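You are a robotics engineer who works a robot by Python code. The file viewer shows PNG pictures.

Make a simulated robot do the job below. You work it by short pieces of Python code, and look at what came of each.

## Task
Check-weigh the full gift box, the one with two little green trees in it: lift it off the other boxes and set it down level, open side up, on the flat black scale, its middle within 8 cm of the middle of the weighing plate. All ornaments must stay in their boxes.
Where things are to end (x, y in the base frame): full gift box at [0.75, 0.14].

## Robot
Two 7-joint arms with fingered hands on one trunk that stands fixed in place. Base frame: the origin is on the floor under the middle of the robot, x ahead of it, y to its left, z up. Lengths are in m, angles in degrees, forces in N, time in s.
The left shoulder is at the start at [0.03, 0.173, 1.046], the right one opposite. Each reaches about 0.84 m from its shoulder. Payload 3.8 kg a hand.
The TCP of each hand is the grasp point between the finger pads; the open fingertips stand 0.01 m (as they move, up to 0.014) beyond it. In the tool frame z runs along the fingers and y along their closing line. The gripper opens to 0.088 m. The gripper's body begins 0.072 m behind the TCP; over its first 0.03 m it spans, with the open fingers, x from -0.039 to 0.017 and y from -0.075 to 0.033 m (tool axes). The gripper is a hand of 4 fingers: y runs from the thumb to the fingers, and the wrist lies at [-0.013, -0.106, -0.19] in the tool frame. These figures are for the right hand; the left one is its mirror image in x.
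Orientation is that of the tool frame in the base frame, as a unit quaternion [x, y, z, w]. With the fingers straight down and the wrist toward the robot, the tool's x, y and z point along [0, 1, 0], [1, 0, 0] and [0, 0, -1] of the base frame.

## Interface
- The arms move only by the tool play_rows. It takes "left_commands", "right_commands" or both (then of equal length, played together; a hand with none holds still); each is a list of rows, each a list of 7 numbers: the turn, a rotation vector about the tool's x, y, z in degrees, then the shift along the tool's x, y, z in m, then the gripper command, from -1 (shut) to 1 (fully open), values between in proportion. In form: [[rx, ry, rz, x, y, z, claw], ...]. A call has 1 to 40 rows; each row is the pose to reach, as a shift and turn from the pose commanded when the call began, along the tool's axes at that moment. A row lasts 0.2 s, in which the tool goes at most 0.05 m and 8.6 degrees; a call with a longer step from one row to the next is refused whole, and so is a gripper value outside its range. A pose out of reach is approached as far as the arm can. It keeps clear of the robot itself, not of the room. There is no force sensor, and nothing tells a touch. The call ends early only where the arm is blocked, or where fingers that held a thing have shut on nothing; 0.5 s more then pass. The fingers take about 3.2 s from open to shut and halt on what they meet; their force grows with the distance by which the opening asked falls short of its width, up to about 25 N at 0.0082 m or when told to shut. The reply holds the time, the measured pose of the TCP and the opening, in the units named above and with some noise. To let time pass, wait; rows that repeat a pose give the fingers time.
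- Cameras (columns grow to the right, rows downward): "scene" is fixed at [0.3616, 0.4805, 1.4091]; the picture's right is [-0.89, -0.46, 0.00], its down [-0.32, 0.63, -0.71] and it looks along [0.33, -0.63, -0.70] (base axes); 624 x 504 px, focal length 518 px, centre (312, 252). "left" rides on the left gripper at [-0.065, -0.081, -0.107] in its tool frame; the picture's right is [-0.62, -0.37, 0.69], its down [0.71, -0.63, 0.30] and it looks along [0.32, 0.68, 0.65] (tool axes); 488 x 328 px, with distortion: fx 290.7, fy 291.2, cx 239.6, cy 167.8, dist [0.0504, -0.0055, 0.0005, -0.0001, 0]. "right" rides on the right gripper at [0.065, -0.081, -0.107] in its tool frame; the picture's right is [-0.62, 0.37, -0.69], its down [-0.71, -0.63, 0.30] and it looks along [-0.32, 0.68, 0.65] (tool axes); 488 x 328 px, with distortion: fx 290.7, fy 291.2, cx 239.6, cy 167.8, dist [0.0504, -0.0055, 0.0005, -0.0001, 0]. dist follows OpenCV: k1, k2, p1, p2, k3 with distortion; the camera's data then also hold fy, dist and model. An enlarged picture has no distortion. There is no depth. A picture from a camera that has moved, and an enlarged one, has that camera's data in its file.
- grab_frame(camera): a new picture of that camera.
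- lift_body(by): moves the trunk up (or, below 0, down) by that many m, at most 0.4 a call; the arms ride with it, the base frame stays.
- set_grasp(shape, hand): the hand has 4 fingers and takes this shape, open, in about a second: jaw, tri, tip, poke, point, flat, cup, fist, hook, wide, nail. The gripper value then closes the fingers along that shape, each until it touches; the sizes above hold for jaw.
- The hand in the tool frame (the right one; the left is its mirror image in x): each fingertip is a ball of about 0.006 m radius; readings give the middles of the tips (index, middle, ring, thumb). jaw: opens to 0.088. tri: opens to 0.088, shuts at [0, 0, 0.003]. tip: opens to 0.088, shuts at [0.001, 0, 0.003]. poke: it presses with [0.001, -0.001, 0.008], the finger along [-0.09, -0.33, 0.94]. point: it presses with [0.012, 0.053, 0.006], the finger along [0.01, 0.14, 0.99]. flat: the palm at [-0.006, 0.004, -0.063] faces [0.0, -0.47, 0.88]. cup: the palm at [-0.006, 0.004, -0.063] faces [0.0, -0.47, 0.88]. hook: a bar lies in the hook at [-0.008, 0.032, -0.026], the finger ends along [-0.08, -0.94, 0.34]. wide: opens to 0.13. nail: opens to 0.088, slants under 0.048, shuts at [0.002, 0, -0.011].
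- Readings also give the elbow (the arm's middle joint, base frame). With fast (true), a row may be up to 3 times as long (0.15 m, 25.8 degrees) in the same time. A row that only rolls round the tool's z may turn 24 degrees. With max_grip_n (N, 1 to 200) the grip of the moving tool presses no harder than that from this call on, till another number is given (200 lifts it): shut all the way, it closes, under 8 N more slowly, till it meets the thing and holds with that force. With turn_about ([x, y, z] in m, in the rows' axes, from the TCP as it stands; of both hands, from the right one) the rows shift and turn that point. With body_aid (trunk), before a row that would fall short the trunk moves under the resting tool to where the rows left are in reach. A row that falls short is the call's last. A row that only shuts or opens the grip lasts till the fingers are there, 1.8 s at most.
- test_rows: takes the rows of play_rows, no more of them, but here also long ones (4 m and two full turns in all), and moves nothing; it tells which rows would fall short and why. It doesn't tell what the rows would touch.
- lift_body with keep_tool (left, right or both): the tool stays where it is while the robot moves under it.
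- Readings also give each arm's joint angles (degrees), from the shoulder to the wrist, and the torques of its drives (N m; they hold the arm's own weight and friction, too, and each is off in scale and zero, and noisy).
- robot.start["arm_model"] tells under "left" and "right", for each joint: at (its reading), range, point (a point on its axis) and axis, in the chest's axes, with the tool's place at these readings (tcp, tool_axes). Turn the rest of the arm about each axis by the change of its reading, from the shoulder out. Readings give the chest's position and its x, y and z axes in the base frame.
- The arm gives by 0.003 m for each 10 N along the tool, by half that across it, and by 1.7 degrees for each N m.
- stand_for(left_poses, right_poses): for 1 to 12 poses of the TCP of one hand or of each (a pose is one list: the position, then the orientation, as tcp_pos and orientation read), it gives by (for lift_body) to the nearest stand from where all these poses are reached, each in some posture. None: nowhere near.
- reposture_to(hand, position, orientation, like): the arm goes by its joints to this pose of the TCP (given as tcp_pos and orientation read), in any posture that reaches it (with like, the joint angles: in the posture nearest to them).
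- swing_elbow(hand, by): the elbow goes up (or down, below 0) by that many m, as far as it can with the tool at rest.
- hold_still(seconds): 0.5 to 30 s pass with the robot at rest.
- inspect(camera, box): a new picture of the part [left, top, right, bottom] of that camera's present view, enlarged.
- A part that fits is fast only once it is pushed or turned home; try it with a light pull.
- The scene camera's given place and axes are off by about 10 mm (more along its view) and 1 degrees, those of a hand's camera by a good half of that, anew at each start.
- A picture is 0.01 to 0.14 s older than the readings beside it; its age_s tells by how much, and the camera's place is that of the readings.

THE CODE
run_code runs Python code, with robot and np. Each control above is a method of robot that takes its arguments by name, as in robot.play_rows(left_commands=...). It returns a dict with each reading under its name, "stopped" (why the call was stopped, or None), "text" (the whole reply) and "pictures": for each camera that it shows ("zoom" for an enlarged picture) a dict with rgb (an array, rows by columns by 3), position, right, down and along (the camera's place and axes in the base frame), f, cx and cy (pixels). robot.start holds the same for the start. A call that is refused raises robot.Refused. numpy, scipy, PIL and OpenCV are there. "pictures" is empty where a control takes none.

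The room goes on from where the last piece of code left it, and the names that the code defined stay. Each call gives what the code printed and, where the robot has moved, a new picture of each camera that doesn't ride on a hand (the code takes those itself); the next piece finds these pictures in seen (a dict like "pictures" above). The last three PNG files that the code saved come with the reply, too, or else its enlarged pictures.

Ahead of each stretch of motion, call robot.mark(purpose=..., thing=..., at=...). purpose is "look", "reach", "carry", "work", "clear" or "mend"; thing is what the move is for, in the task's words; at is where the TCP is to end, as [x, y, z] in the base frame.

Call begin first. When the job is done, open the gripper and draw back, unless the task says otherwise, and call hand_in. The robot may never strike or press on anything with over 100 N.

Request:
begin()

```text
The code runs in /workdir/runs/start0.
time_s: 0.0
left_tcp_pos: [0.4576, 0.1861, 0.9664]
left_orientation: [0.707, 0.707, 0.001, 0.001]
left_opening: 0.0877
left_shape: jaw
left_fingertips: [[-0.005, 0.0484, 0.0011], [0.0089, 0.05, 0.0031], [0.0231, 0.0501, 0.0002], [-0.0002, -0.0503, 0.0012]]
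left_joint angles: [-57.6, 21.6, -63.8, 126.7, 22.5, 5.3, -26.3]
left_joint torques: [-3.16, -3.46, 0.01, -4.66, 0.05, -0.43, 0.01]
left_elbow: [0.1286, 0.183, 1.3562]
right_tcp_pos: [0.5157, -0.3087, 1.0117]
right_orientation: [0.707, 0.707, 0.0, -0.001]
right_opening: 0.0878
right_shape: jaw
right_fingertips: [[0.0053, 0.0493, 0.002], [-0.0091, 0.0503, 0.003], [-0.0235, 0.05, -0.0004], [-0.0004, -0.05, 0.0007]]
right_joint angles: [-0.7, 13.9, -15.7, 104.4, -10.0, 21.7, -12.0]
right_joint torques: [-3.23, -11.3, 2.32, -6.32, 0.06, -0.55, 0.18]
right_elbow: [0.1417, -0.2872, 1.3311]
trunk travel left (down, up): [-0.053, 0.537]
chest position: [-0.0001, 0.0003, 1.0448]
chest axes: [[1.0, -0.0002, -0.0002], [0.0002, 1.0, 0.0], [0.0002, 0.0, 1.0]]
at 0 s; pictures: scene
```

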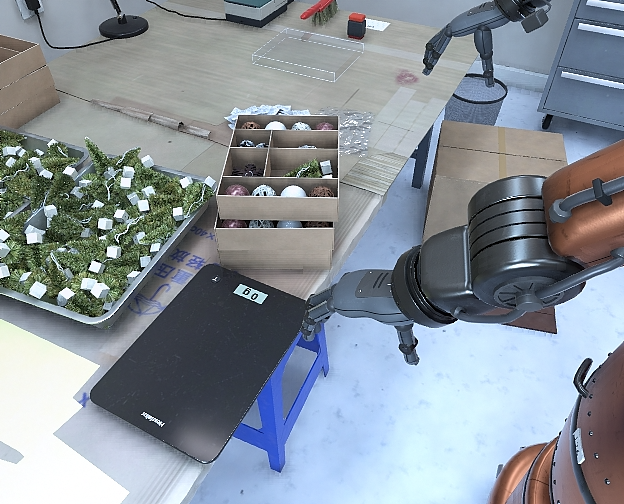

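```python
from PIL import Image
print(robot.start['text'])
print(robot.start['arm_model'])
print({k:v for k,v in robot.start['pictures']['scene'].items() if k!='rgb'})
def sv(p,name,s=1):
    im=Image.fromarray(p['rgb'])
    if s!=1: im=im.resize((int(im.width*s),int(im.height*s)),Image.LANCZOS)
    im.save(name)
z=robot.inspect(camera='scene',box=[190,90,380,290])
Z1=z['pictures']['zoom']
print({k:v for k,v in Z1.items() if k!='rgb'},Z1['rgb'].shape)
sv(Z1,'z1.png')
L0=robot.grab_frame(camera='left')['pictures']['left'];R0=robot.grab_frame(camera='right')['pictures']['right']
sv(L0,'l0.png',2);sv(R0,'r0.png',2)
print({k:v for k,v in L0.items() if k!='rgb'})
print({k:v for k,v in R0.items() if k!='rgb'})
```

```text
time_s: 0.0
left_tcp_pos: [0.4576, 0.1861, 0.9664]
left_orientation: [0.707, 0.707, 0.001, 0.001]
left_opening: 0.0877
left_shape: jaw
left_fingertips: [[-0.005, 0.0484, 0.0011], [0.0089, 0.05, 0.0031], [0.0231, 0.0501, 0.0002], [-0.0002, -0.0503, 0.0012]]
left_joint angles: [-57.6, 21.6, -63.8, 126.7, 22.5, 5.3, -26.3]
left_joint torques: [-3.16, -3.46, 0.01, -4.66, 0.05, -0.43, 0.01]
left_elbow: [0.1286, 0.183, 1.3562]
right_tcp_pos: [0.5157, -0.3087, 1.0117]
right_orientation: [0.707, 0.707, 0.0, -0.001]
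right_opening: 0.0878
right_shape: jaw
right_fingertips: [[0.0053, 0.0493, 0.002], [-0.0091, 0.0503, 0.003], [-0.0235, 0.05, -0.0004], [-0.0004, -0.05, 0.0007]]
right_joint angles: [-0.7, 13.9, -15.7, 104.4, -10.0, 21.7, -12.0]
right_joint torques: [-3.23, -11.3, 2.32, -6.32, 0.06, -0.55, 0.18]
right_elbow: [0.1417, -0.2872, 1.3311]
trunk travel left (down, up): [-0.053, 0.537]
chest position: [-0.0001, 0.0003, 1.0448]
chest axes: [[1.0, -0.0002, -0.0002], [0.0002, 1.0, 0.0], [0.0002, 0.0, 1.0]]
{'left': {'at': [-57.63, 21.63, -63.85, 126.72, 22.55, 5.31, -26.28], 'range': [[-129.0, 129.0], [-84.0, 118.0], [-147.0, 147.0], [2.0, 147.0], [-164.0, 164.0], [-115.0, 115.0], [-172.0, 172.0]], 'point': [[0.0298, 0.1193, -0.1483], [0.0298, 0.1735, 0.0003], [0.0488, 0.176, 0.0951], [0.128, 0.1845, 0.3092], [0.2177, 0.1906, 0.2619], [0.3525, 0.1989, 0.1111], [0.3946, 0.1989, 0.0552]], 'axis': [[-0.0002, 0.3429, 0.9394], [0.8446, 0.5029, -0.1834], [-0.1971, -0.0264, -0.98], [-0.0745, 0.9972, -0.0119], [-0.6657, -0.0409, 0.7451], [-0.3535, 0.8966, -0.2666], [-0.6021, 0.0001, 0.7985]], 'slides': [False, False, False, False, False, False, False], 'tcp': [0.4584, 0.1863, -0.0787], 'tool_axes': [[0.0001, 1.0, -0.0001], [1.0, -0.0001, 0.0003], [0.0003, -0.0001, -1.0]]}, 'right': {'at': [-0.71, 13.9, -15.73, 104.41, -10.04, 21.74, -11.99], 'range': [[-129.0, 129.0], [-84.0, 118.0], [-147.0, 147.0], [2.0, 147.0], [-164.0, 164.0], [-115.0, 115.0], [-172.0, 172.0]], 'point': [[0.0298, -0.1192, -0.1483], [0.0298, -0.1734, 0.0003], [0.053, -0.2053, 0.0886], [0.1404, -0.2856, 0.2838], [0.2377, -0.3058, 0.2626], [0.4095, -0.3214, 0.1567], [0.4516, -0.3214, 0.1008]], 'axis': [[0.0002, 0.3429, -0.9394], [-0.0124, 0.9393, 0.3428], [0.24, -0.33, 0.913], [0.2511, 0.9295, 0.27], [0.8486, -0.0772, -0.5235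], [0.1661, 0.9781, 0.1251], [0.6021, -0.0001, -0.7985]], 'slides': [False, False, False, False, False, False, False], 'tcp': [0.5154, -0.3088, -0.0331], 'tool_axes': [[0.0003, 1.0, 0.0], [1.0, -0.0003, 0.0003], [0.0003, 0.0, -1.0]]}}
{'position': array([0.3616, 0.4805, 1.4091]), 'right': array([-0.8876, -0.4606,  0.    ]), 'down': array([-0.3247,  0.6258, -0.7092]), 'along': array([ 0.3267, -0.6295, -0.705 ]), 'f': 517.8, 'cx': 312.0, 'cy': 252.0, 'age_s': 0.039}
{'position': array([0.3616, 0.4805, 1.4091]), 'right': array([-0.8876, -0.4606,  0.    ]), 'down': array([-0.3247,  0.6258, -0.7092]), 'along': array([ 0.3267, -0.6295, -0.705 ]), 'f': 1304.9, 'cx': 380.0, 'cy': 408.2, 'age_s': 0.039} (504, 624, 3)
{'position': array([0.3765, 0.1203, 1.0737]), 'right': array([-0.3695, -0.6193, -0.6927]), 'down': array([-0.6288,  0.7155, -0.3044]), 'along': array([ 0.6842,  0.3231, -0.6538]), 'f': 290.7, 'cx': 239.6, 'cy': 167.8, 'fy': 291.2, 'dist': array([ 0.0504, -0.0055,  0.0005, -0.0001,  0.    ]), 'model': 'radial', 'age_s': 0.032}
{'position': array([ 0.4343, -0.2435,  1.1187]), 'right': array([ 0.3674, -0.6202,  0.693 ]), 'down': array([-0.6297, -0.7143, -0.3055]), 'along': array([ 0.6846, -0.3241, -0.6529]), 'f': 290.7, 'cx': 239.6, 'cy': 167.8, 'fy': 291.2, 'dist': array([ 0.0504, -0.0055,  0.0005, -0.0001,  0.    ]), 'model': 'radial', 'age_s': 0.04}
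at 0 s; pictures: z1.png, l0.png, r0.png
```

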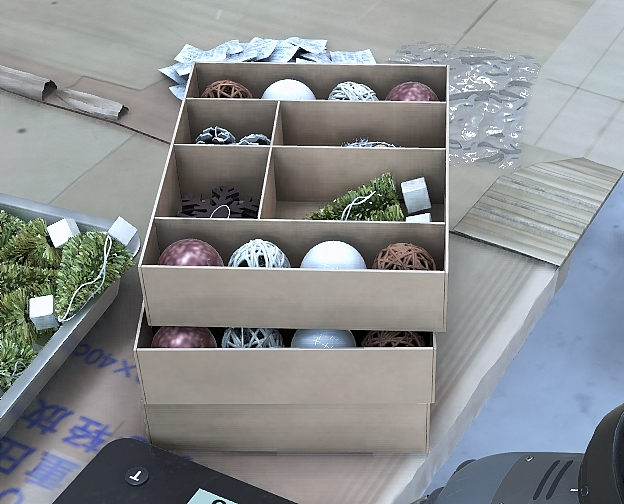

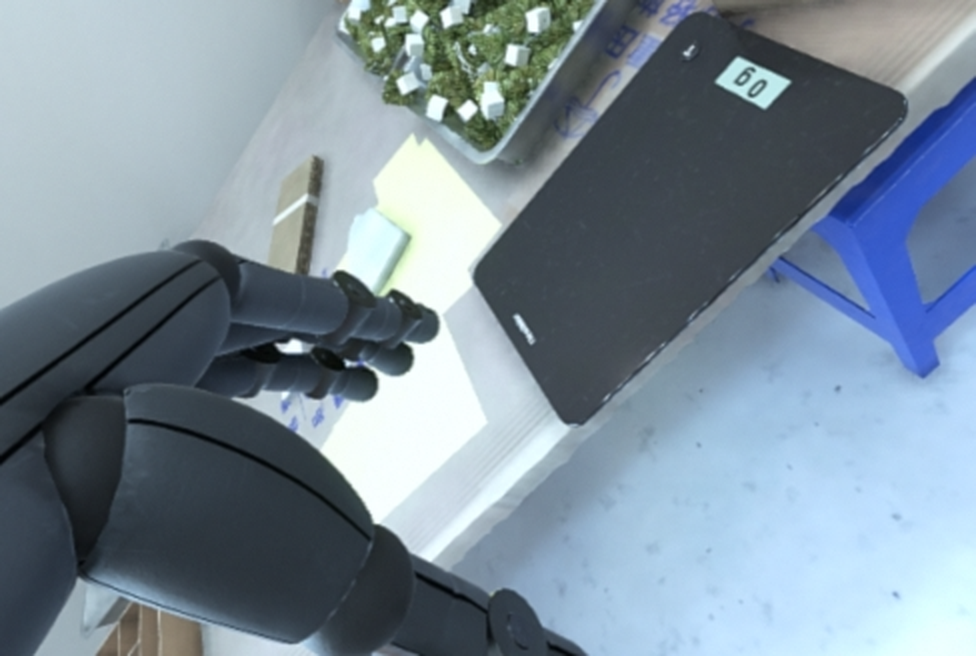

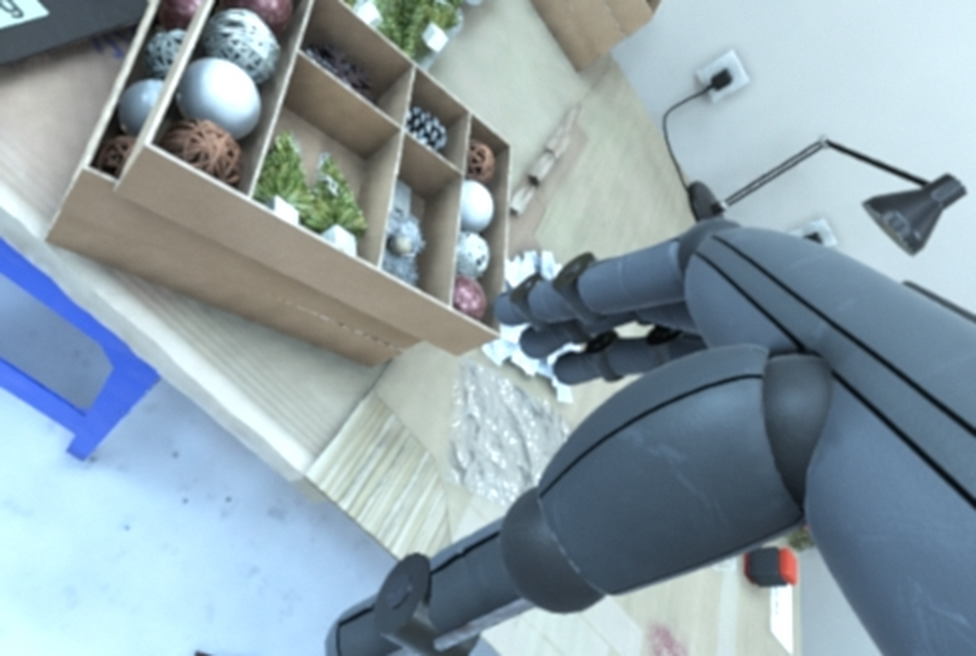

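```python
ZS=robot.inspect(camera='scene',box=[200,100,360,280])['pictures']['zoom']
ZR=robot.inspect(camera='right',box=[0,0,280,200])['pictures']['zoom']
ZS2=robot.inspect(camera='scene',box=[60,240,340,480])['pictures']['zoom']
for p in (ZS,ZR,ZS2): print({k:v for k,v in p.items() if k!='rgb'},p['rgb'].shape)
sv(ZS,'zs.png',2);sv(ZR,'zr.png',2);sv(ZS2,'zs2.png',2)
```

```text
{'position': array([0.3616, 0.4805, 1.4091]), 'right': array([-0.8876, -0.4606,  0.    ]), 'down': array([-0.3247,  0.6258, -0.7092]), 'along': array([ 0.3267, -0.6295, -0.705 ]), 'f': 1449.9, 'cx': 401.6, 'cy': 425.6, 'age_s': 0.039} (504, 624, 3)
{'position': array([ 0.4343, -0.2435,  1.1187]), 'right': array([ 0.3674, -0.6202,  0.693 ]), 'down': array([-0.6297, -0.7143, -0.3055]), 'along': array([ 0.6846, -0.3241, -0.6529]), 'f': 483.1, 'cx': 403.5, 'cy': 274.1, 'age_s': 0.04} (327, 488, 3)
{'position': array([0.3616, 0.4805, 1.4091]), 'right': array([-0.8876, -0.4606,  0.    ]), 'down': array([-0.3247,  0.6258, -0.7092]), 'along': array([ 0.3267, -0.6295, -0.705 ]), 'f': 1087.4, 'cx': 547.2, 'cy': 25.2, 'age_s': 0.039} (504, 624, 3)
at 0 s; pictures: zs.png, zr.png, zs2.png
```

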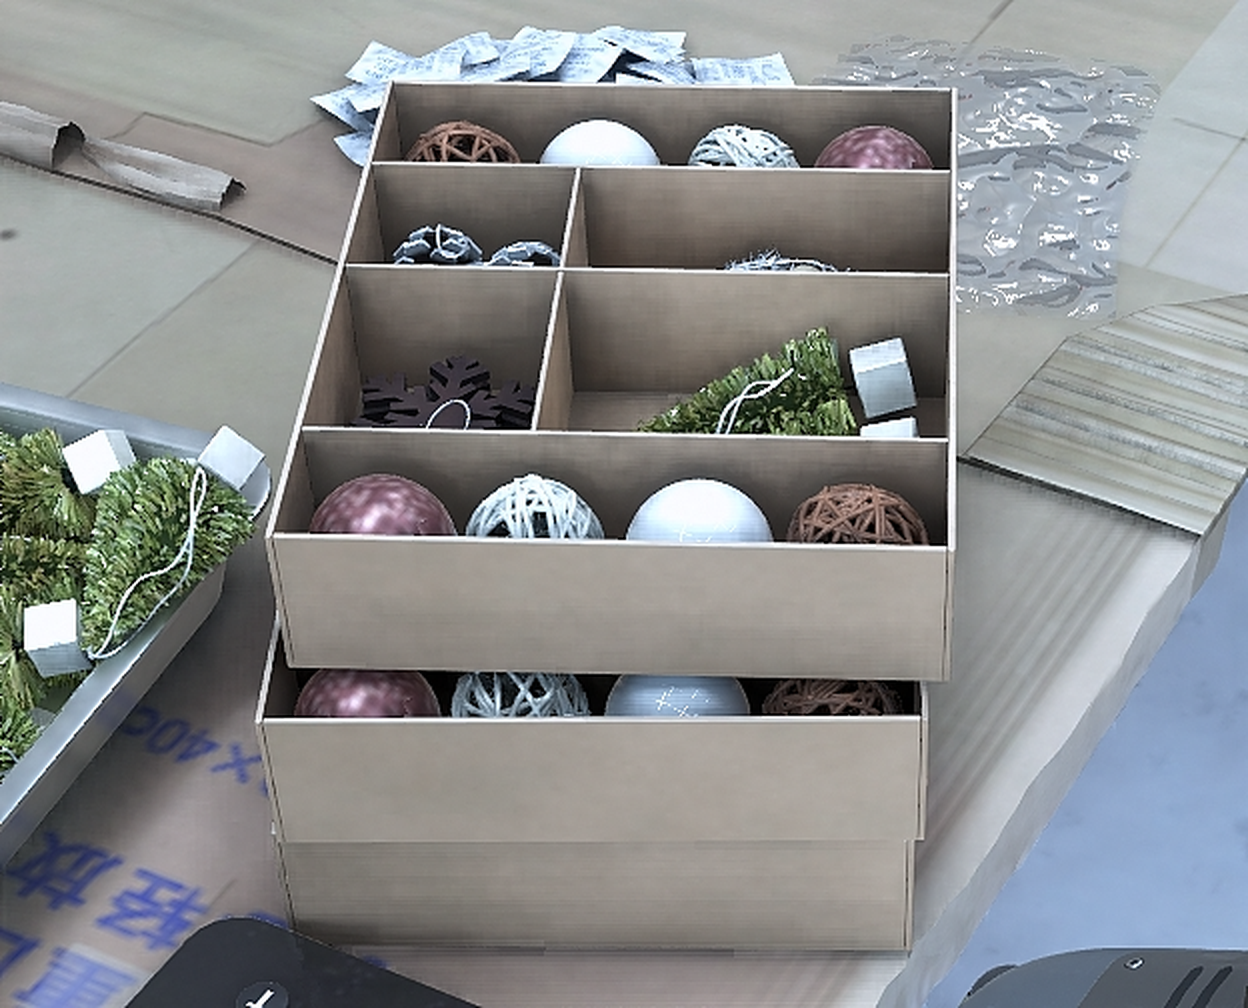

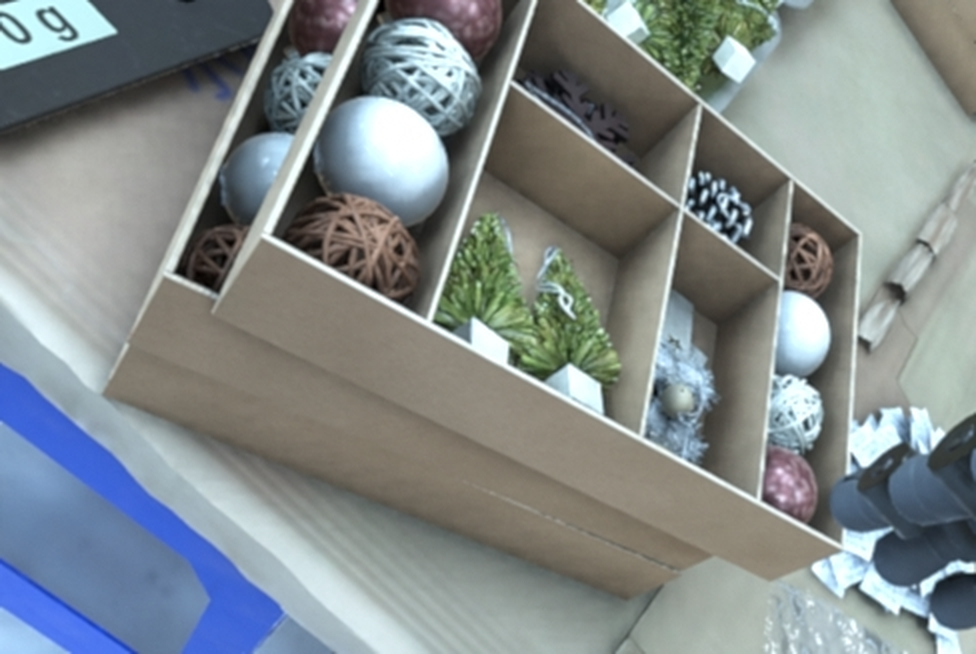

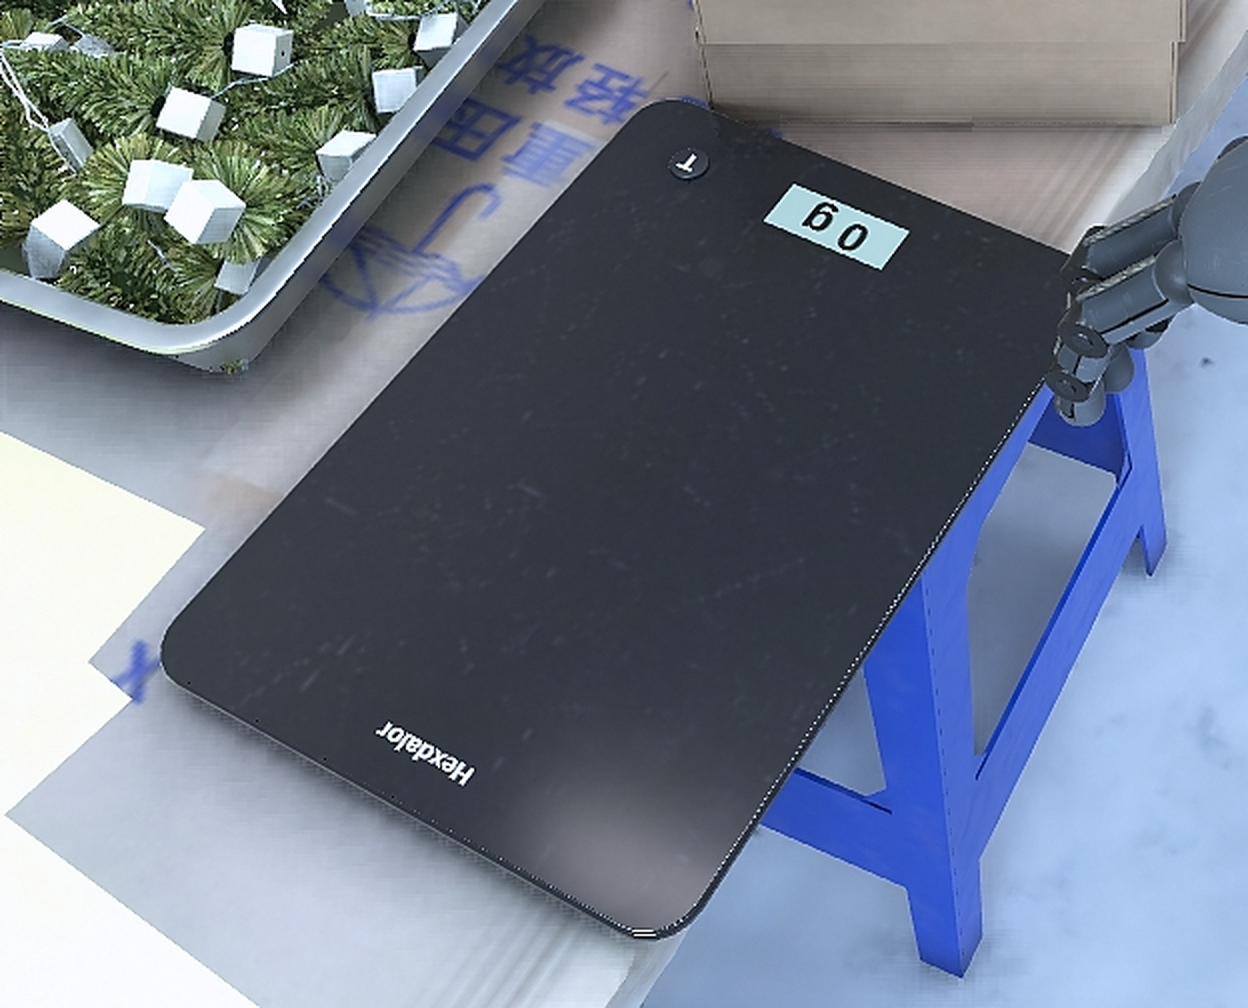

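```python
import cv2
def ray(p,u,v,s=1):
    u=(u+0.5)/s-0.5; v=(v+0.5)/s-0.5
    if 'dist' in p and p.get('dist') is not None:
        K=np.array([[p['f'],0,p['cx']],[0,p.get('fy',p['f']),p['cy']],[0,0,1]])
        x,y=cv2.undistortPoints(np.array([[[u,v]]],float),K,np.array(p['dist']))[0,0]
    else:
        x=(u-p['cx'])/p['f'];y=(v-p['cy'])/p['f']
    d=p['along']+x*p['right']+y*p['down']
    return np.array(p['position']),d/np.linalg.norm(d)
def tri(*rs):
    A=np.zeros((3,3));b=np.zeros(3)
    for o,d in rs:
        M=np.eye(3)-np.outer(d,d);A+=M;b+=M@o
    X=np.linalg.solve(A,b)
    return X,[round(float(np.linalg.norm(np.cross(X-o,d))),4) for o,d in rs]
def onz(r,z):
    o,d=r;return o+d*(z-o[2])/d[2]
def proj(p,X,s=1):
    X=np.atleast_2d(X)-p['position']
    x=X@p['right']/(X@p['along']);y=X@p['down']/(X@p['along'])
    if p.get('dist') is not None:
        k=p['dist'];r2=x*x+y*y;f=1+k[0]*r2+k[1]*r2*r2;x=x*f;y=y*f
    return np.c_[(x*p['f']+p['cx']+.5)*s-.5,(y*p.get('fy',p['f'])+p['cy']+.5)*s-.5]
np.set_printoptions(precision=4,suppress=True)
pairs={'top near-left(robot side,+y)':((951,548),(266,236)),
'top robot side -y':((955,89),(840,547)),
'top far -y':((391,82),(861,233)),
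'div1 robot':((951,438),(431,320)),
'div2 robot':((952,273),(642,437)),
'div3 robot':((953,171),(759,499)),
'div2 far':((342,266),(699,103)),
'div3 far':((370,163),(792,180)),
'cross':((561,269),(683,208)),
'T1':((534,431),(512,81)),
'T3':((579,167),(780,279)),
'bot robot +y':((946,681),(214,313)),
'box2 top robot +y':((923,716),(165,274)),
'box2 bot':((920,840),(129,345)),
'box3 bot':((910,952),(104,393)),
}
for k,(a,b) in pairs.items():
    print(k,*tri(ray(ZS,*a,2),ray(ZR,*b,2)))
ZL=robot.inspect(camera='left',box=[200,0,488,220])['pictures']['zoom'];sv(ZL,'zl.png',2)
```

```text
top near-left(robot side,+y) [ 0.6431 -0.1674  0.8375] [0.0042, 0.0042]
top robot side -y [ 0.7508 -0.3988  0.8443] [0.0082, 0.0082]
top far -y [ 0.9478 -0.3157  0.8372] [0.0079, 0.0079]
div1 robot [ 0.6661 -0.2155  0.8397] [0.0042, 0.0042]
div2 robot [ 0.7036 -0.2963  0.8416] [0.0059, 0.0059]
div3 robot [ 0.7297 -0.3517  0.8432] [0.0064, 0.0064]
div2 far [ 0.8977 -0.2084  0.8345] [0.0074, 0.0074]
div3 far [ 0.9253 -0.2676  0.835 ] [0.0079, 0.0079]
cross [ 0.8285 -0.2416  0.8358] [0.0068, 0.0068]
T1 [ 0.7901 -0.1598  0.8349] [0.0056, 0.0056]
T3 [ 0.8543 -0.2978  0.8374] [0.0076, 0.0076]
bot robot +y [ 0.6425 -0.1665  0.7841] [0.0036, 0.0036]
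box2 top robot +y [ 0.6414 -0.1482  0.7834] [0.0042, 0.0042]
box2 bot [ 0.6412 -0.1483  0.7285] [0.0035, 0.0035]
box3 bot [ 0.6438 -0.1465  0.6759] [0.0021, 0.0021]
at 0 s; pictures: zl.png
```

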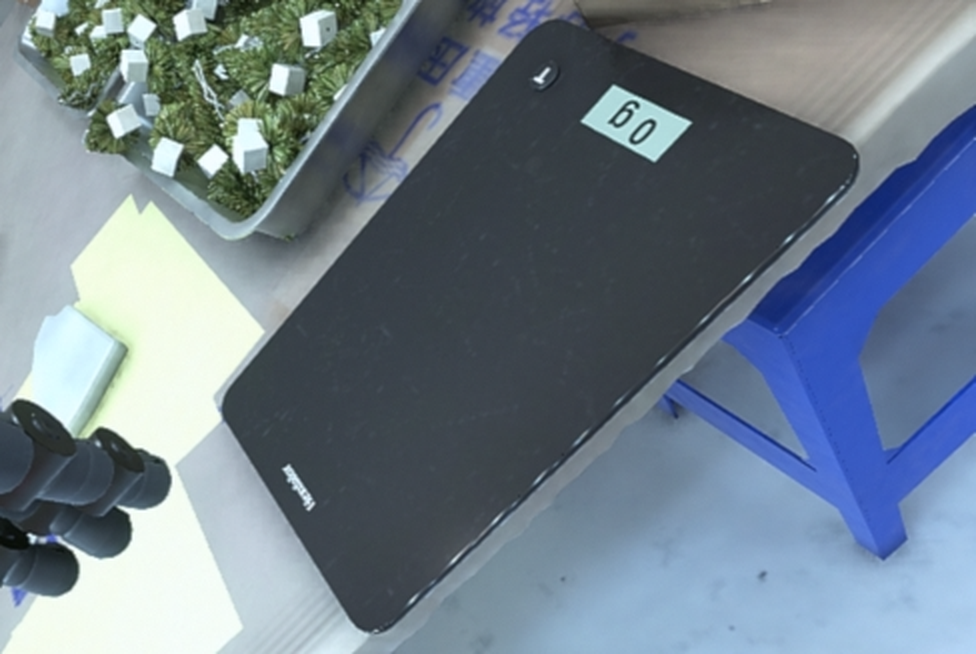

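```python
from scipy.spatial.transform import Rotation as Rot
from PIL import ImageDraw
S=robot.start
def tips(r,h):
    return np.array(r[h+'_tcp_pos'])+Rot.from_quat(r[h+'_orientation']).apply(np.array(r[h+'_fingertips']))
ZA=robot.inspect(camera='scene',box=[290,270,430,380])['pictures']['zoom']
ZB=robot.inspect(camera='scene',box=[405,0,525,100])['pictures']['zoom']
def ov(p,pts,name,s=2,r=0.006,lines=None):
    im=Image.fromarray(p['rgb']);im=im.resize((int(im.width*s),int(im.height*s)),Image.LANCZOS);d=ImageDraw.Draw(im)
    for X in pts:
        u,v=proj(p,X,s)[0];rr=r*p['f']*s/((X-p['position'])@p['along'])
        if rr>0: d.ellipse([u-rr,v-rr,u+rr,v+rr],outline=(255,0,0))
    for a,b in (lines or []):
        q=proj(p,np.linspace(a,b,10),s);d.line([tuple(x) for x in q],fill=(255,0,0))
    if name: im.save(name)
    return im
ov(ZA,tips(S,'left'),'a.png');ov(ZB,tips(S,'right'),'b.png')
a=ov(L0,tips(S,'left'),None);b=ov(R0,tips(S,'right'),None)
im=Image.new('RGB',(976,1312));im.paste(a,(0,0));im.paste(b,(0,656));im.save('c.png')
print(proj(ZA,tips(S,'left'),2),proj(ZB,tips(S,'right'),2),proj(L0,tips(S,'left'),2),proj(R0,tips(S,'right'),2))
```

```text
[[ 278.6084  530.3525]
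 [ 212.928   620.6249]
 [ 155.6607  695.6032]
 [1051.9308  894.026 ]] [[202.0201 845.5164]
 [223.9414 812.8705]
 [257.1227 757.3142]
 [826.8829 961.0105]] [[445.559  319.9168]
 [422.351  350.4209]
 [389.6927 378.7248]
 [600.9029 652.7727]] [[510.6534 316.0559]
 [536.5057 347.9074]
 [570.3978 377.0142]
 [362.8535 649.9075]]
at 0 s; pictures: a.png, b.png, c.png
```

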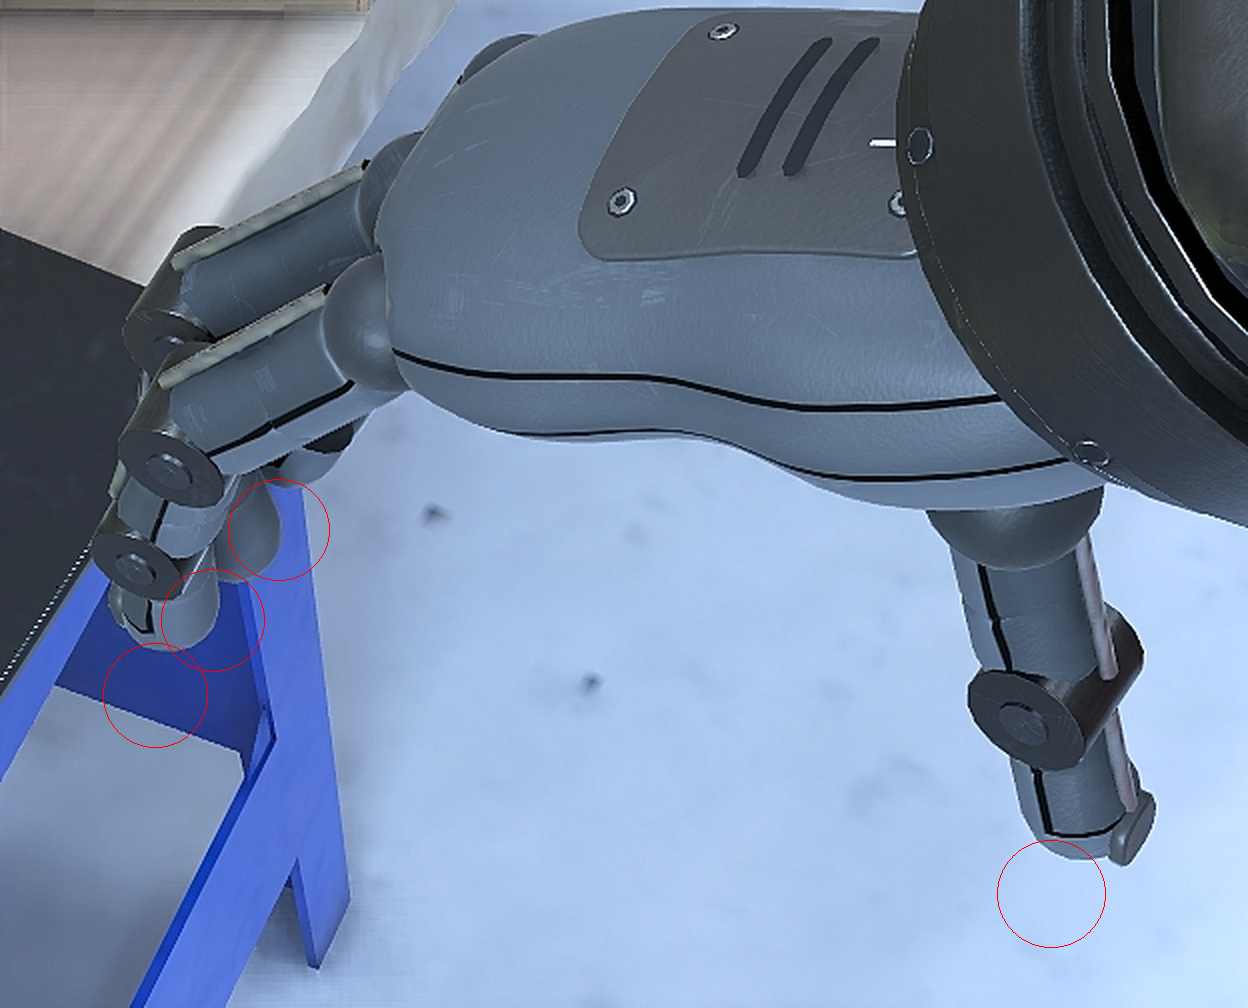

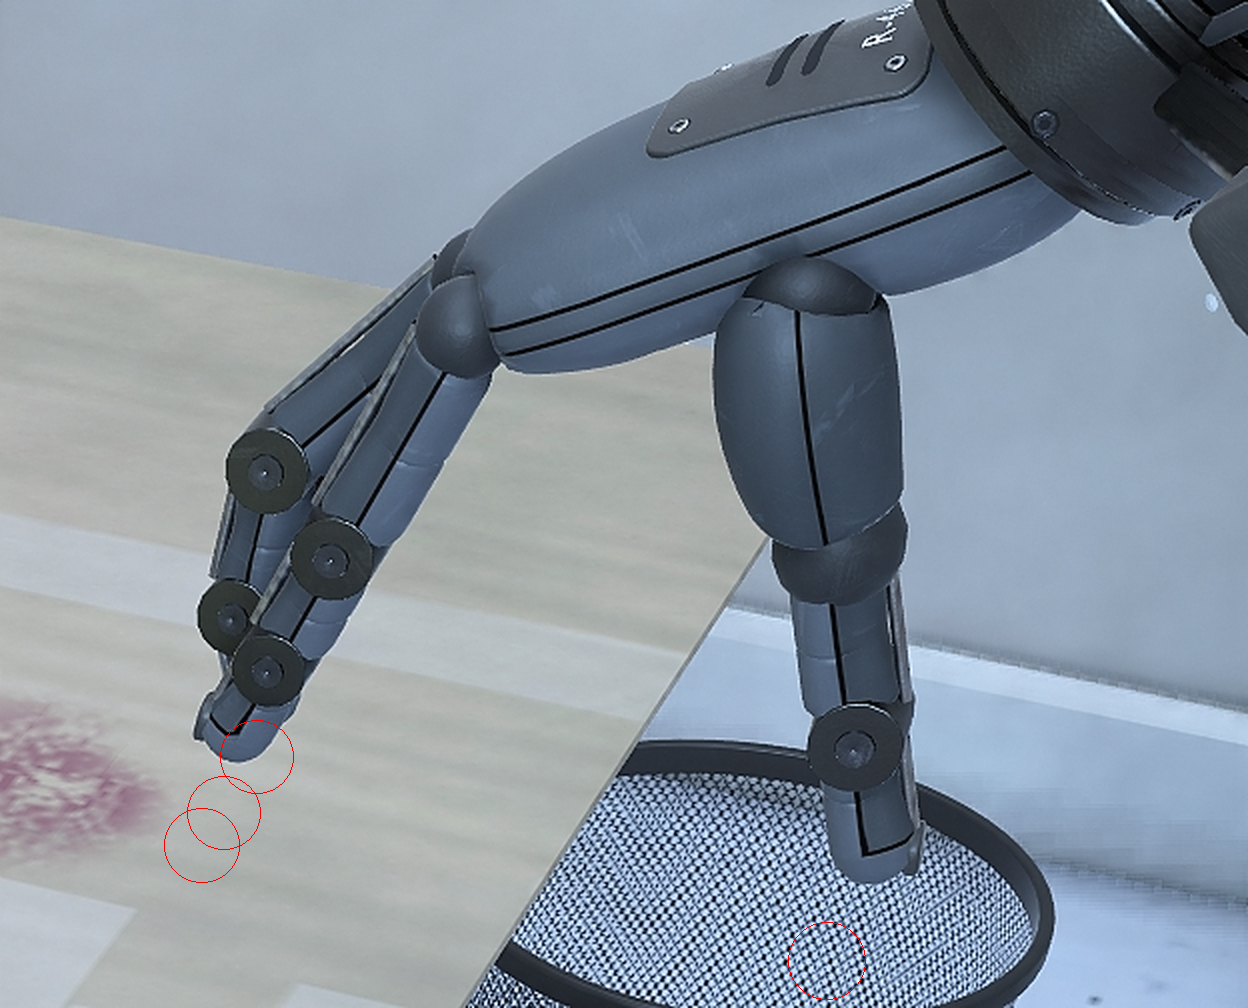

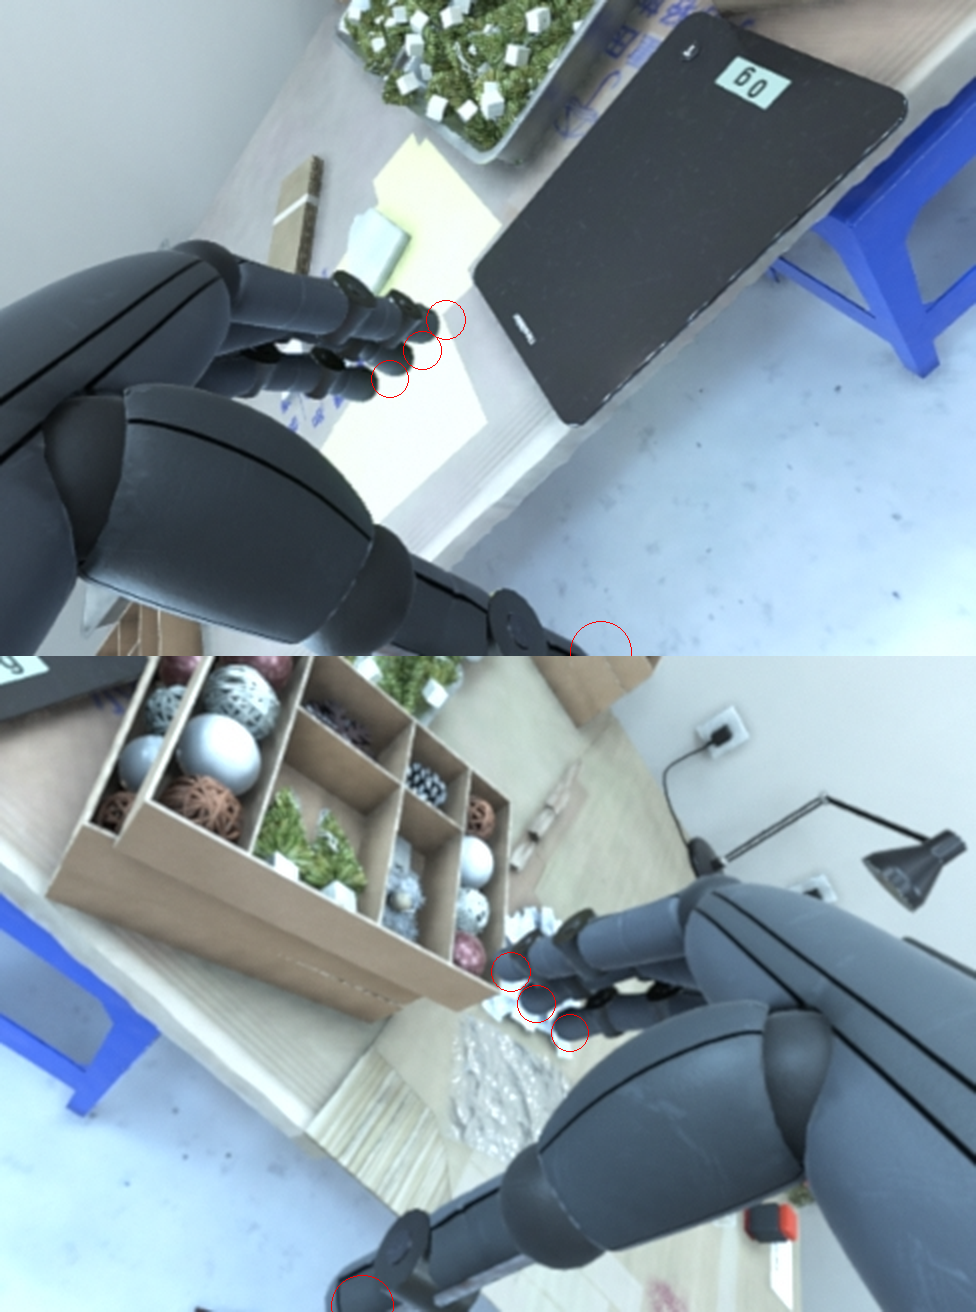

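```python
from scipy.optimize import least_squares
def corr(p,c):
    # c: 3 shift + 3 rot in camera axes
    M=np.c_[p['right'],p['down'],p['along']]
    q=dict(p);q['position']=p['position']+M@c[:3]
    M2=M@Rot.from_rotvec(c[3:]).as_matrix()
    q['right'],q['down'],q['along']=M2.T
    return q
TL=tips(S,'left');TR=tips(S,'right')
known=[('s',ZA,TL[2],(165,598),5),('s',ZA,TL[1],(229,532),6),('s',ZA,TL[0],(293,438),8),('s',ZA,TL[3],(1082,806),6),
('s',ZB,TR[0],(238,726),5),('s',ZB,TR[3],(869,844),5),
('l',L0,TL[0],(421,324),2),('l',L0,TL[1],(395,358),2),('l',L0,TL[2],(360,384),2),
('r',R0,TR[0],(512,310),2),('r',R0,TR[1],(537,342),2),('r',R0,TR[2],(571,369),2),('r',R0,TR[3],(356,648),5)]
sc=[((793,184),(613,85)),((909,230),(693,123)),((882,270),(655,162)),((764,221),(581,122))]
free=[((688,164),(543,76)),((962,977),(884,559)),((205,528),(263,331))]
def boxpt(b,u,v,dz=0):
    # origin: robot-side +y top corner ; u along length (toward -y), v across (away from robot)
    a=b[3];eu=np.array([np.sin(a),-np.cos(a),0]);ev=np.array([np.cos(a),np.sin(a),0])
    return b[:3]+u*eu+v*ev+[0,0,dz]
def res(x):
    C={'s':x[:6],'l':x[6:12],'r':x[12:18]};b=x[18:22];L,W,H,d1,d2,d3,w1=x[22:29];zs=x[29];P=x[30:38].reshape(4,2);F=x[38:47].reshape(3,3);G=x[47:51]
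    r=[]
    r+=list(C['s']/np.array([.008,.008,.015,.012,.012,.012]))
    for k in 'lr': r+=list(C[k]/np.array([.005,.005,.007,.008,.008,.008]))
    def add(c,p,X,uv,s): r.extend((proj(corr(p,C[c]),X,2)[0]-uv)/s)
    for c,p,X,uv,s in known: add(c,p,X,uv,s)
    loc=[(0,0,0),(L,0,0),(L,W,0),(d1,0,0),(d2,0,0),(d3,0,0),(d2,W,0),(d3,W,0),(d2,w1,0),(d1,w1,0),(d3,w1,0),(-.001,-.001,-H)]
    for l,(a,bb) in zip(loc,pairs.values()):
        X=boxpt(b,*l);add('s',ZS,X,a,2);add('r',ZR,X,bb,2)
    add('s',ZS,boxpt(b,0,W),(269,536),2);add('s',ZS,boxpt(b,-.001,W+.001,-H),(287,667),2);add('r',ZR,boxpt(b,L+.001,-.001,-H),(769,581),2)
    for k,X in (('box2 top robot +y',[G[0],G[1],b[2]-H]),('box2 bot',[G[0],G[1],b[2]-2*H]),('box3 bot',[G[2],G[3],b[2]-3*H])):
        add('s',ZS,np.array(X),pairs[k][0],3);add('r',ZR,np.array(X),pairs[k][1],3)
    for i,(a,bb) in enumerate(sc):
        X=np.r_[P[i],zs];add('s',ZS2,X,a,2);add('l',ZL,X,bb,2)
    add('r',ZR,np.r_[P[0],zs],(117,32),2)
    for i,(a,bb) in enumerate(free):
        add('s',ZS2,F[i],a,2);add('l',ZL,F[i],bb,2)
    r.append(F[1,2]/.005); r.append((F[2,2]-(b[2]-3*H))/.002)
    return np.array(r)
x0=np.r_[np.zeros(18),.643,-.167,.84,.43,.255,.214,.054,.053,.142,.204,.137,.70,np.ravel([onz(ray(ZS2,*a,2),.7)[:2] for a,_ in sc]),np.ravel([tri(ray(ZS2,*a,2),ray(ZL,*b,2))[0] for a,b in free]),.641,-.148,.643,-.146]
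o=least_squares(res,x0);x=o.x
sd=np.sqrt(np.diag(np.linalg.inv(o.jac.T@o.jac)))
print(o.cost,len(o.fun),np.abs(o.fun).max());print(x[:18].reshape(3,6));print(x[18:30],np.degrees(x[21]));print(sd[18:30]);print(x[30:])
CAL={'s':x[:6],'l':x[6:12],'r':x[12:18]};B=x[18:22].copy();L,W,H,d1,d2,d3,w1=x[22:29];zs=x[29]
print('corners',[boxpt(B,u,v) for u,v in((0,0),(L,0),(L,W),(0,W),(L/2,W/2))])
c=corr(ZS2,CAL['s'])
for uv in [(640,108),(170,628),(178,680),(630,928),(700,905),(1040,385),(1060,254),(700,106)]: print(uv,onz(ray(c,*uv,2),zs))
c=corr(ZL,CAL['l'])
for uv in [(530,32),(228,392),(226,422),(355,622),(392,622),(853,178),(845,140),(570,22)]: print(uv,onz(ray(c,*uv,2),zs))
```

```text
24.961778067859413 142 1.6407313590788135
[[ 0.0036  0.007   0.0078 -0.0089 -0.0092  0.0031]
 [ 0.0064 -0.0032  0.0067 -0.0074  0.0055 -0.0119]
 [-0.0006  0.0017  0.0013 -0.0023  0.0037  0.0005]]
[ 0.6508 -0.1656  0.8193  0.4412  0.2716  0.2145  0.0554  0.0565  0.1498
  0.2155  0.1368  0.671 ] 25.280911303337778
[0.001  0.0011 0.0012 0.002  0.0011 0.0007 0.0004 0.0006 0.0007 0.0009
 0.0006 0.0021]
[ 0.7786 -0.0204  0.7187 -0.0212  0.718   0.0031  0.7782  0.0033  0.8268
 -0.0084  0.6719  0.7025  0.0323 -0.0004  0.8978  0.2267  0.6532  0.6483
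 -0.1462  0.6513 -0.1451]
corners [array([ 0.6508, -0.1656,  0.8193]), array([ 0.7668, -0.4112,  0.8193]), array([ 0.9607, -0.3196,  0.8193]), array([ 0.8447, -0.074 ,  0.8193]), array([ 0.8057, -0.2426,  0.8193])]
(640, 108) [ 0.8672 -0.0274  0.671 ]
(170, 628) [0.8652 0.2714 0.671 ]
(178, 680) [0.847 0.286 0.671]
(630, 928) [0.6447 0.284  0.671 ]
(700, 905) [0.6282 0.2666 0.671 ]
(1040, 385) [0.6291 0.0246 0.671 ]
(1060, 254) [ 0.6545 -0.0398  0.671 ]
(700, 106) [ 0.8433 -0.0411  0.671 ]
(530, 32) [ 0.8635 -0.027   0.671 ]
(228, 392) [0.8623 0.27   0.671 ]
(226, 422) [0.8423 0.2838 0.671 ]
(355, 622) [0.6453 0.2817 0.671 ]
(392, 622) [0.6288 0.2633 0.671 ]
(853, 178) [ 0.6297 -0.0286  0.671 ]
(845, 140) [ 0.6465 -0.0411  0.671 ]
(570, 22) [ 0.8409 -0.0409  0.671 ]
at 0 s; pictures: none, as the robot has not moved
```

```python
AM=S['arm_model']
def fk(h,q,cz=1.045,allp=False):
    m=AM[h];R=np.eye(3);t=np.zeros(3);pts=[]
    for i in range(7):
        p=np.array(m['point'][i]);a=np.array(m['axis'][i]);a=a/np.linalg.norm(a)
        pts.append(R@p+t+[0,0,cz])
        Ri=Rot.from_rotvec(a*np.radians(q[i]-m['at'][i])).as_matrix()
        t=t+R@(p-Ri@p);R=R@Ri
    P=R@np.array(m['tcp'])+t+[0,0,cz];M=R@np.array(m['tool_axes']).T
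    return (P,M,pts) if allp else (P,M)
for e in (2,5,10,15,20,25,30,40):
    q=list(AM['right']['at']);q[3]=e;_,_,p=fk('right',q,allp=True);print(e,round(np.linalg.norm(p[5]-p[1]),4),end='; ')
print()
def axes(yaw):
    a=np.radians(yaw);return np.array([np.sin(a),-np.cos(a),0]),np.array([np.cos(a),np.sin(a),0])
def gR(yaw,tilt):
    eu,ev=axes(yaw);t=np.radians(tilt);z=np.sin(t)*ev-np.cos(t)*np.array([0,0,1.]);return np.c_[np.cross(eu,z),eu,z]
def gP(c,yaw,u,v,dz):
    eu,ev=axes(yaw);return np.array(c)+(u-L/2)*eu+(v-W/2)*ev+[0,0,dz]
def wd(h,P,M,cz=0.993):
    s=1 if h=='left' else -1
    return np.linalg.norm(P+M@[0.013*s,-.106,-.19]-[.0298,.1734*s,cz])
C0=boxpt(B,L/2,W/2);Y0=np.degrees(B[3]);ZT=zs+H
for t in (40,45,50,55,60,65):
    print('tilt',t,'pick',round(wd('right',gP(C0,Y0,d2,.102,-.014),gR(Y0,t)),3))
    for c in ((.75,.14),(.735,.125),(.72,.115)):
        print('    ',c,[(y,round(wd('right',gP([*c,ZT],y,d2,.102,-.014),gR(y,t)),3)) for y in (25,35,45,55,65,75,90)])
print('two hands')
for t in (45,50,55,60):
    print(t,[(v,round(wd('right',gP(C0,Y0,L,v,-.01),gR(Y0,t)),3)) for v in (.02,.035,.055)],[(v,round(wd('left',gP(C0,Y0,0,v,-.01),gR(Y0,t)),3)) for v in (.107,.135,.16)])
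cs=corr(ZS2,CAL['s']);cl=corr(ZL,CAL['l'])
print('tray corner',tri(ray(cs,205,348,2),ray(cl,243,236,2)))
for z_ in (.70,.71,.72):
    print(z_,[onz(ray(cs,*uv,2),z_) for uv in ((245,318),(400,140),(520,0))],[onz(ray(cl,*uv,2),z_) for uv in ((262,220),(345,108),(420,0))])
```

```text
2 0.6212; 5 0.6225; 10 0.6239; 15 0.624; 20 0.623; 25 0.6207; 30 0.6173; 40 0.607; 
tilt 40 pick 0.616
     (0.75, 0.14) [(25, np.float64(0.667)), (35, np.float64(0.652)), (45, np.float64(0.641)), (55, np.float64(0.637)), (65, np.float64(0.638)), (75, np.float64(0.646)), (90, np.float64(0.668))]
     (0.735, 0.125) [(25, np.float64(0.647)), (35, np.float64(0.632)), (45, np.float64(0.622)), (55, np.float64(0.617)), (65, np.float64(0.619)), (75, np.float64(0.628)), (90, np.float64(0.65))]
     (0.72, 0.115) [(25, np.float64(0.63)), (35, np.float64(0.614)), (45, np.float64(0.604)), (55, np.float64(0.6)), (65, np.float64(0.602)), (75, np.float64(0.611)), (90, np.float64(0.633))]
tilt 45 pick 0.607
     (0.75, 0.14) [(25, np.float64(0.659)), (35, np.float64(0.643)), (45, np.float64(0.633)), (55, np.float64(0.63)), (65, np.float64(0.633)), (75, np.float64(0.643)), (90, np.float64(0.668))]
     (0.735, 0.125) [(25, np.float64(0.639)), (35, np.float64(0.624)), (45, np.float64(0.614)), (55, np.float64(0.611)), (65, np.float64(0.614)), (75, np.float64(0.624)), (90, np.float64(0.65))]
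     (0.72, 0.115) [(25, np.float64(0.622)), (35, np.float64(0.606)), (45, np.float64(0.597)), (55, np.float64(0.594)), (65, np.float64(0.598)), (75, np.float64(0.608)), (90, np.float64(0.634))]
tilt 50 pick 0.6
     (0.75, 0.14) [(25, np.float64(0.652)), (35, np.float64(0.637)), (45, np.float64(0.627)), (55, np.float64(0.625)), (65, np.float64(0.629)), (75, np.float64(0.641)), (90, np.float64(0.668))]
     (0.735, 0.125) [(25, np.float64(0.632)), (35, np.float64(0.617)), (45, np.float64(0.608)), (55, np.float64(0.606)), (65, np.float64(0.611)), (75, np.float64(0.623)), (90, np.float64(0.651))]
     (0.72, 0.115) [(25, np.float64(0.615)), (35, np.float64(0.6)), (45, np.float64(0.591)), (55, np.float64(0.589)), (65, np.float64(0.594)), (75, np.float64(0.606)), (90, np.float64(0.635))]
tilt 55 pick 0.594
     (0.75, 0.14) [(25, np.float64(0.647)), (35, np.float64(0.632)), (45, np.float64(0.623)), (55, np.float64(0.621)), (65, np.float64(0.627)), (75, np.float64(0.64)), (90, np.float64(0.67))]
     (0.735, 0.125) [(25, np.float64(0.627)), (35, np.float64(0.612)), (45, np.float64(0.604)), (55, np.float64(0.603)), (65, np.float64(0.609)), (75, np.float64(0.622)), (90, np.float64(0.653))]
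     (0.72, 0.115) [(25, np.float64(0.61)), (35, np.float64(0.595)), (45, np.float64(0.587)), (55, np.float64(0.586)), (65, np.float64(0.592)), (75, np.float64(0.606)), (90, np.float64(0.637))]
tilt 60 pick 0.59
     (0.75, 0.14) [(25, np.float64(0.644)), (35, np.float64(0.629)), (45, np.float64(0.62)), (55, np.float64(0.619)), (65, np.float64(0.626)), (75, np.float64(0.64)), (90, np.float64(0.672))]
     (0.735, 0.125) [(25, np.float64(0.624)), (35, np.float64(0.609)), (45, np.float64(0.601)), (55, np.float64(0.601)), (65, np.float64(0.608)), (75, np.float64(0.623)), (90, np.float64(0.655))]
     (0.72, 0.115) [(25, np.float64(0.607)), (35, np.float64(0.592)), (45, np.float64(0.584)), (55, np.float64(0.584)), (65, np.float64(0.592)), (75, np.float64(0.606)), (90, np.float64(0.64))]
tilt 65 pick 0.587
     (0.75, 0.14) [(25, np.float64(0.643)), (35, np.float64(0.627)), (45, np.float64(0.619)), (55, np.float64(0.619)), (65, np.float64(0.627)), (75, np.float64(0.642)), (90, np.float64(0.676))]
     (0.735, 0.125) [(25, np.float64(0.623)), (35, np.float64(0.608)), (45, np.float64(0.601)), (55, np.float64(0.601)), (65, np.float64(0.609)), (75, np.float64(0.624)), (90, np.float64(0.659))]
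     (0.72, 0.115) [(25, np.float64(0.606)), (35, np.float64(0.591)), (45, np.float64(0.584)), (55, np.float64(0.584)), (65, np.float64(0.593)), (75, np.float64(0.608)), (90, np.float64(0.643))]
two hands
45 [(0.02, np.float64(0.615)), (0.035, np.float64(0.625)), (0.055, np.float64(0.64))] [(0.107, np.float64(0.614)), (0.135, np.float64(0.633)), (0.16, np.float64(0.65))]
50 [(0.02, np.float64(0.609)), (0.035, np.float64(0.619)), (0.055, np.float64(0.634))] [(0.107, np.float64(0.607)), (0.135, np.float64(0.626)), (0.16, np.float64(0.642))]
55 [(0.02, np.float64(0.604)), (0.035, np.float64(0.614)), (0.055, np.float64(0.629))] [(0.107, np.float64(0.602)), (0.135, np.float64(0.62)), (0.16, np.float64(0.636))]
60 [(0.02, np.float64(0.601)), (0.035, np.float64(0.611)), (0.055, np.float64(0.625))] [(0.107, np.float64(0.597)), (0.135, np.float64(0.615)), (0.16, np.float64(0.631))]
tray corner (array([0.9195, 0.1821, 0.7055]), [0.0003, 0.0003])
0.7 [array([0.92  , 0.1612, 0.7   ]), array([0.9288, 0.0563, 0.7   ]), array([ 0.9374, -0.0379,  0.7   ])] [array([0.9218, 0.1654, 0.7   ]), array([0.9273, 0.0739, 0.7   ]), array([ 0.9367, -0.0061,  0.7   ])]
0.71 [array([0.912 , 0.1658, 0.71  ]), array([0.9206, 0.0624, 0.71  ]), array([ 0.9291, -0.0305,  0.71  ])] [array([0.9071, 0.164 , 0.71  ]), array([0.9123, 0.075 , 0.71  ]), array([ 0.9215, -0.0028,  0.71  ])]
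0.72 [array([0.904 , 0.1703, 0.72  ]), array([0.9124, 0.0684, 0.72  ]), array([ 0.9209, -0.0231,  0.72  ])] [array([0.8923, 0.1627, 0.72  ]), array([0.8974, 0.0762, 0.72  ]), array([0.9063, 0.0006, 0.72  ])]
at 0 s; pictures: none, as the robot has not moved
```

```python
ZR2=robot.inspect(camera='right',box=[120,30,270,170])['pictures']['zoom'];sv(ZR2,'zr2.png',2.5)
ZS3=robot.inspect(camera='scene',box=[250,120,345,190])['pictures']['zoom'];sv(ZS3,'zs3.png',2)
```

```text
at 0 s; pictures: zr2.png, zs3.png
```

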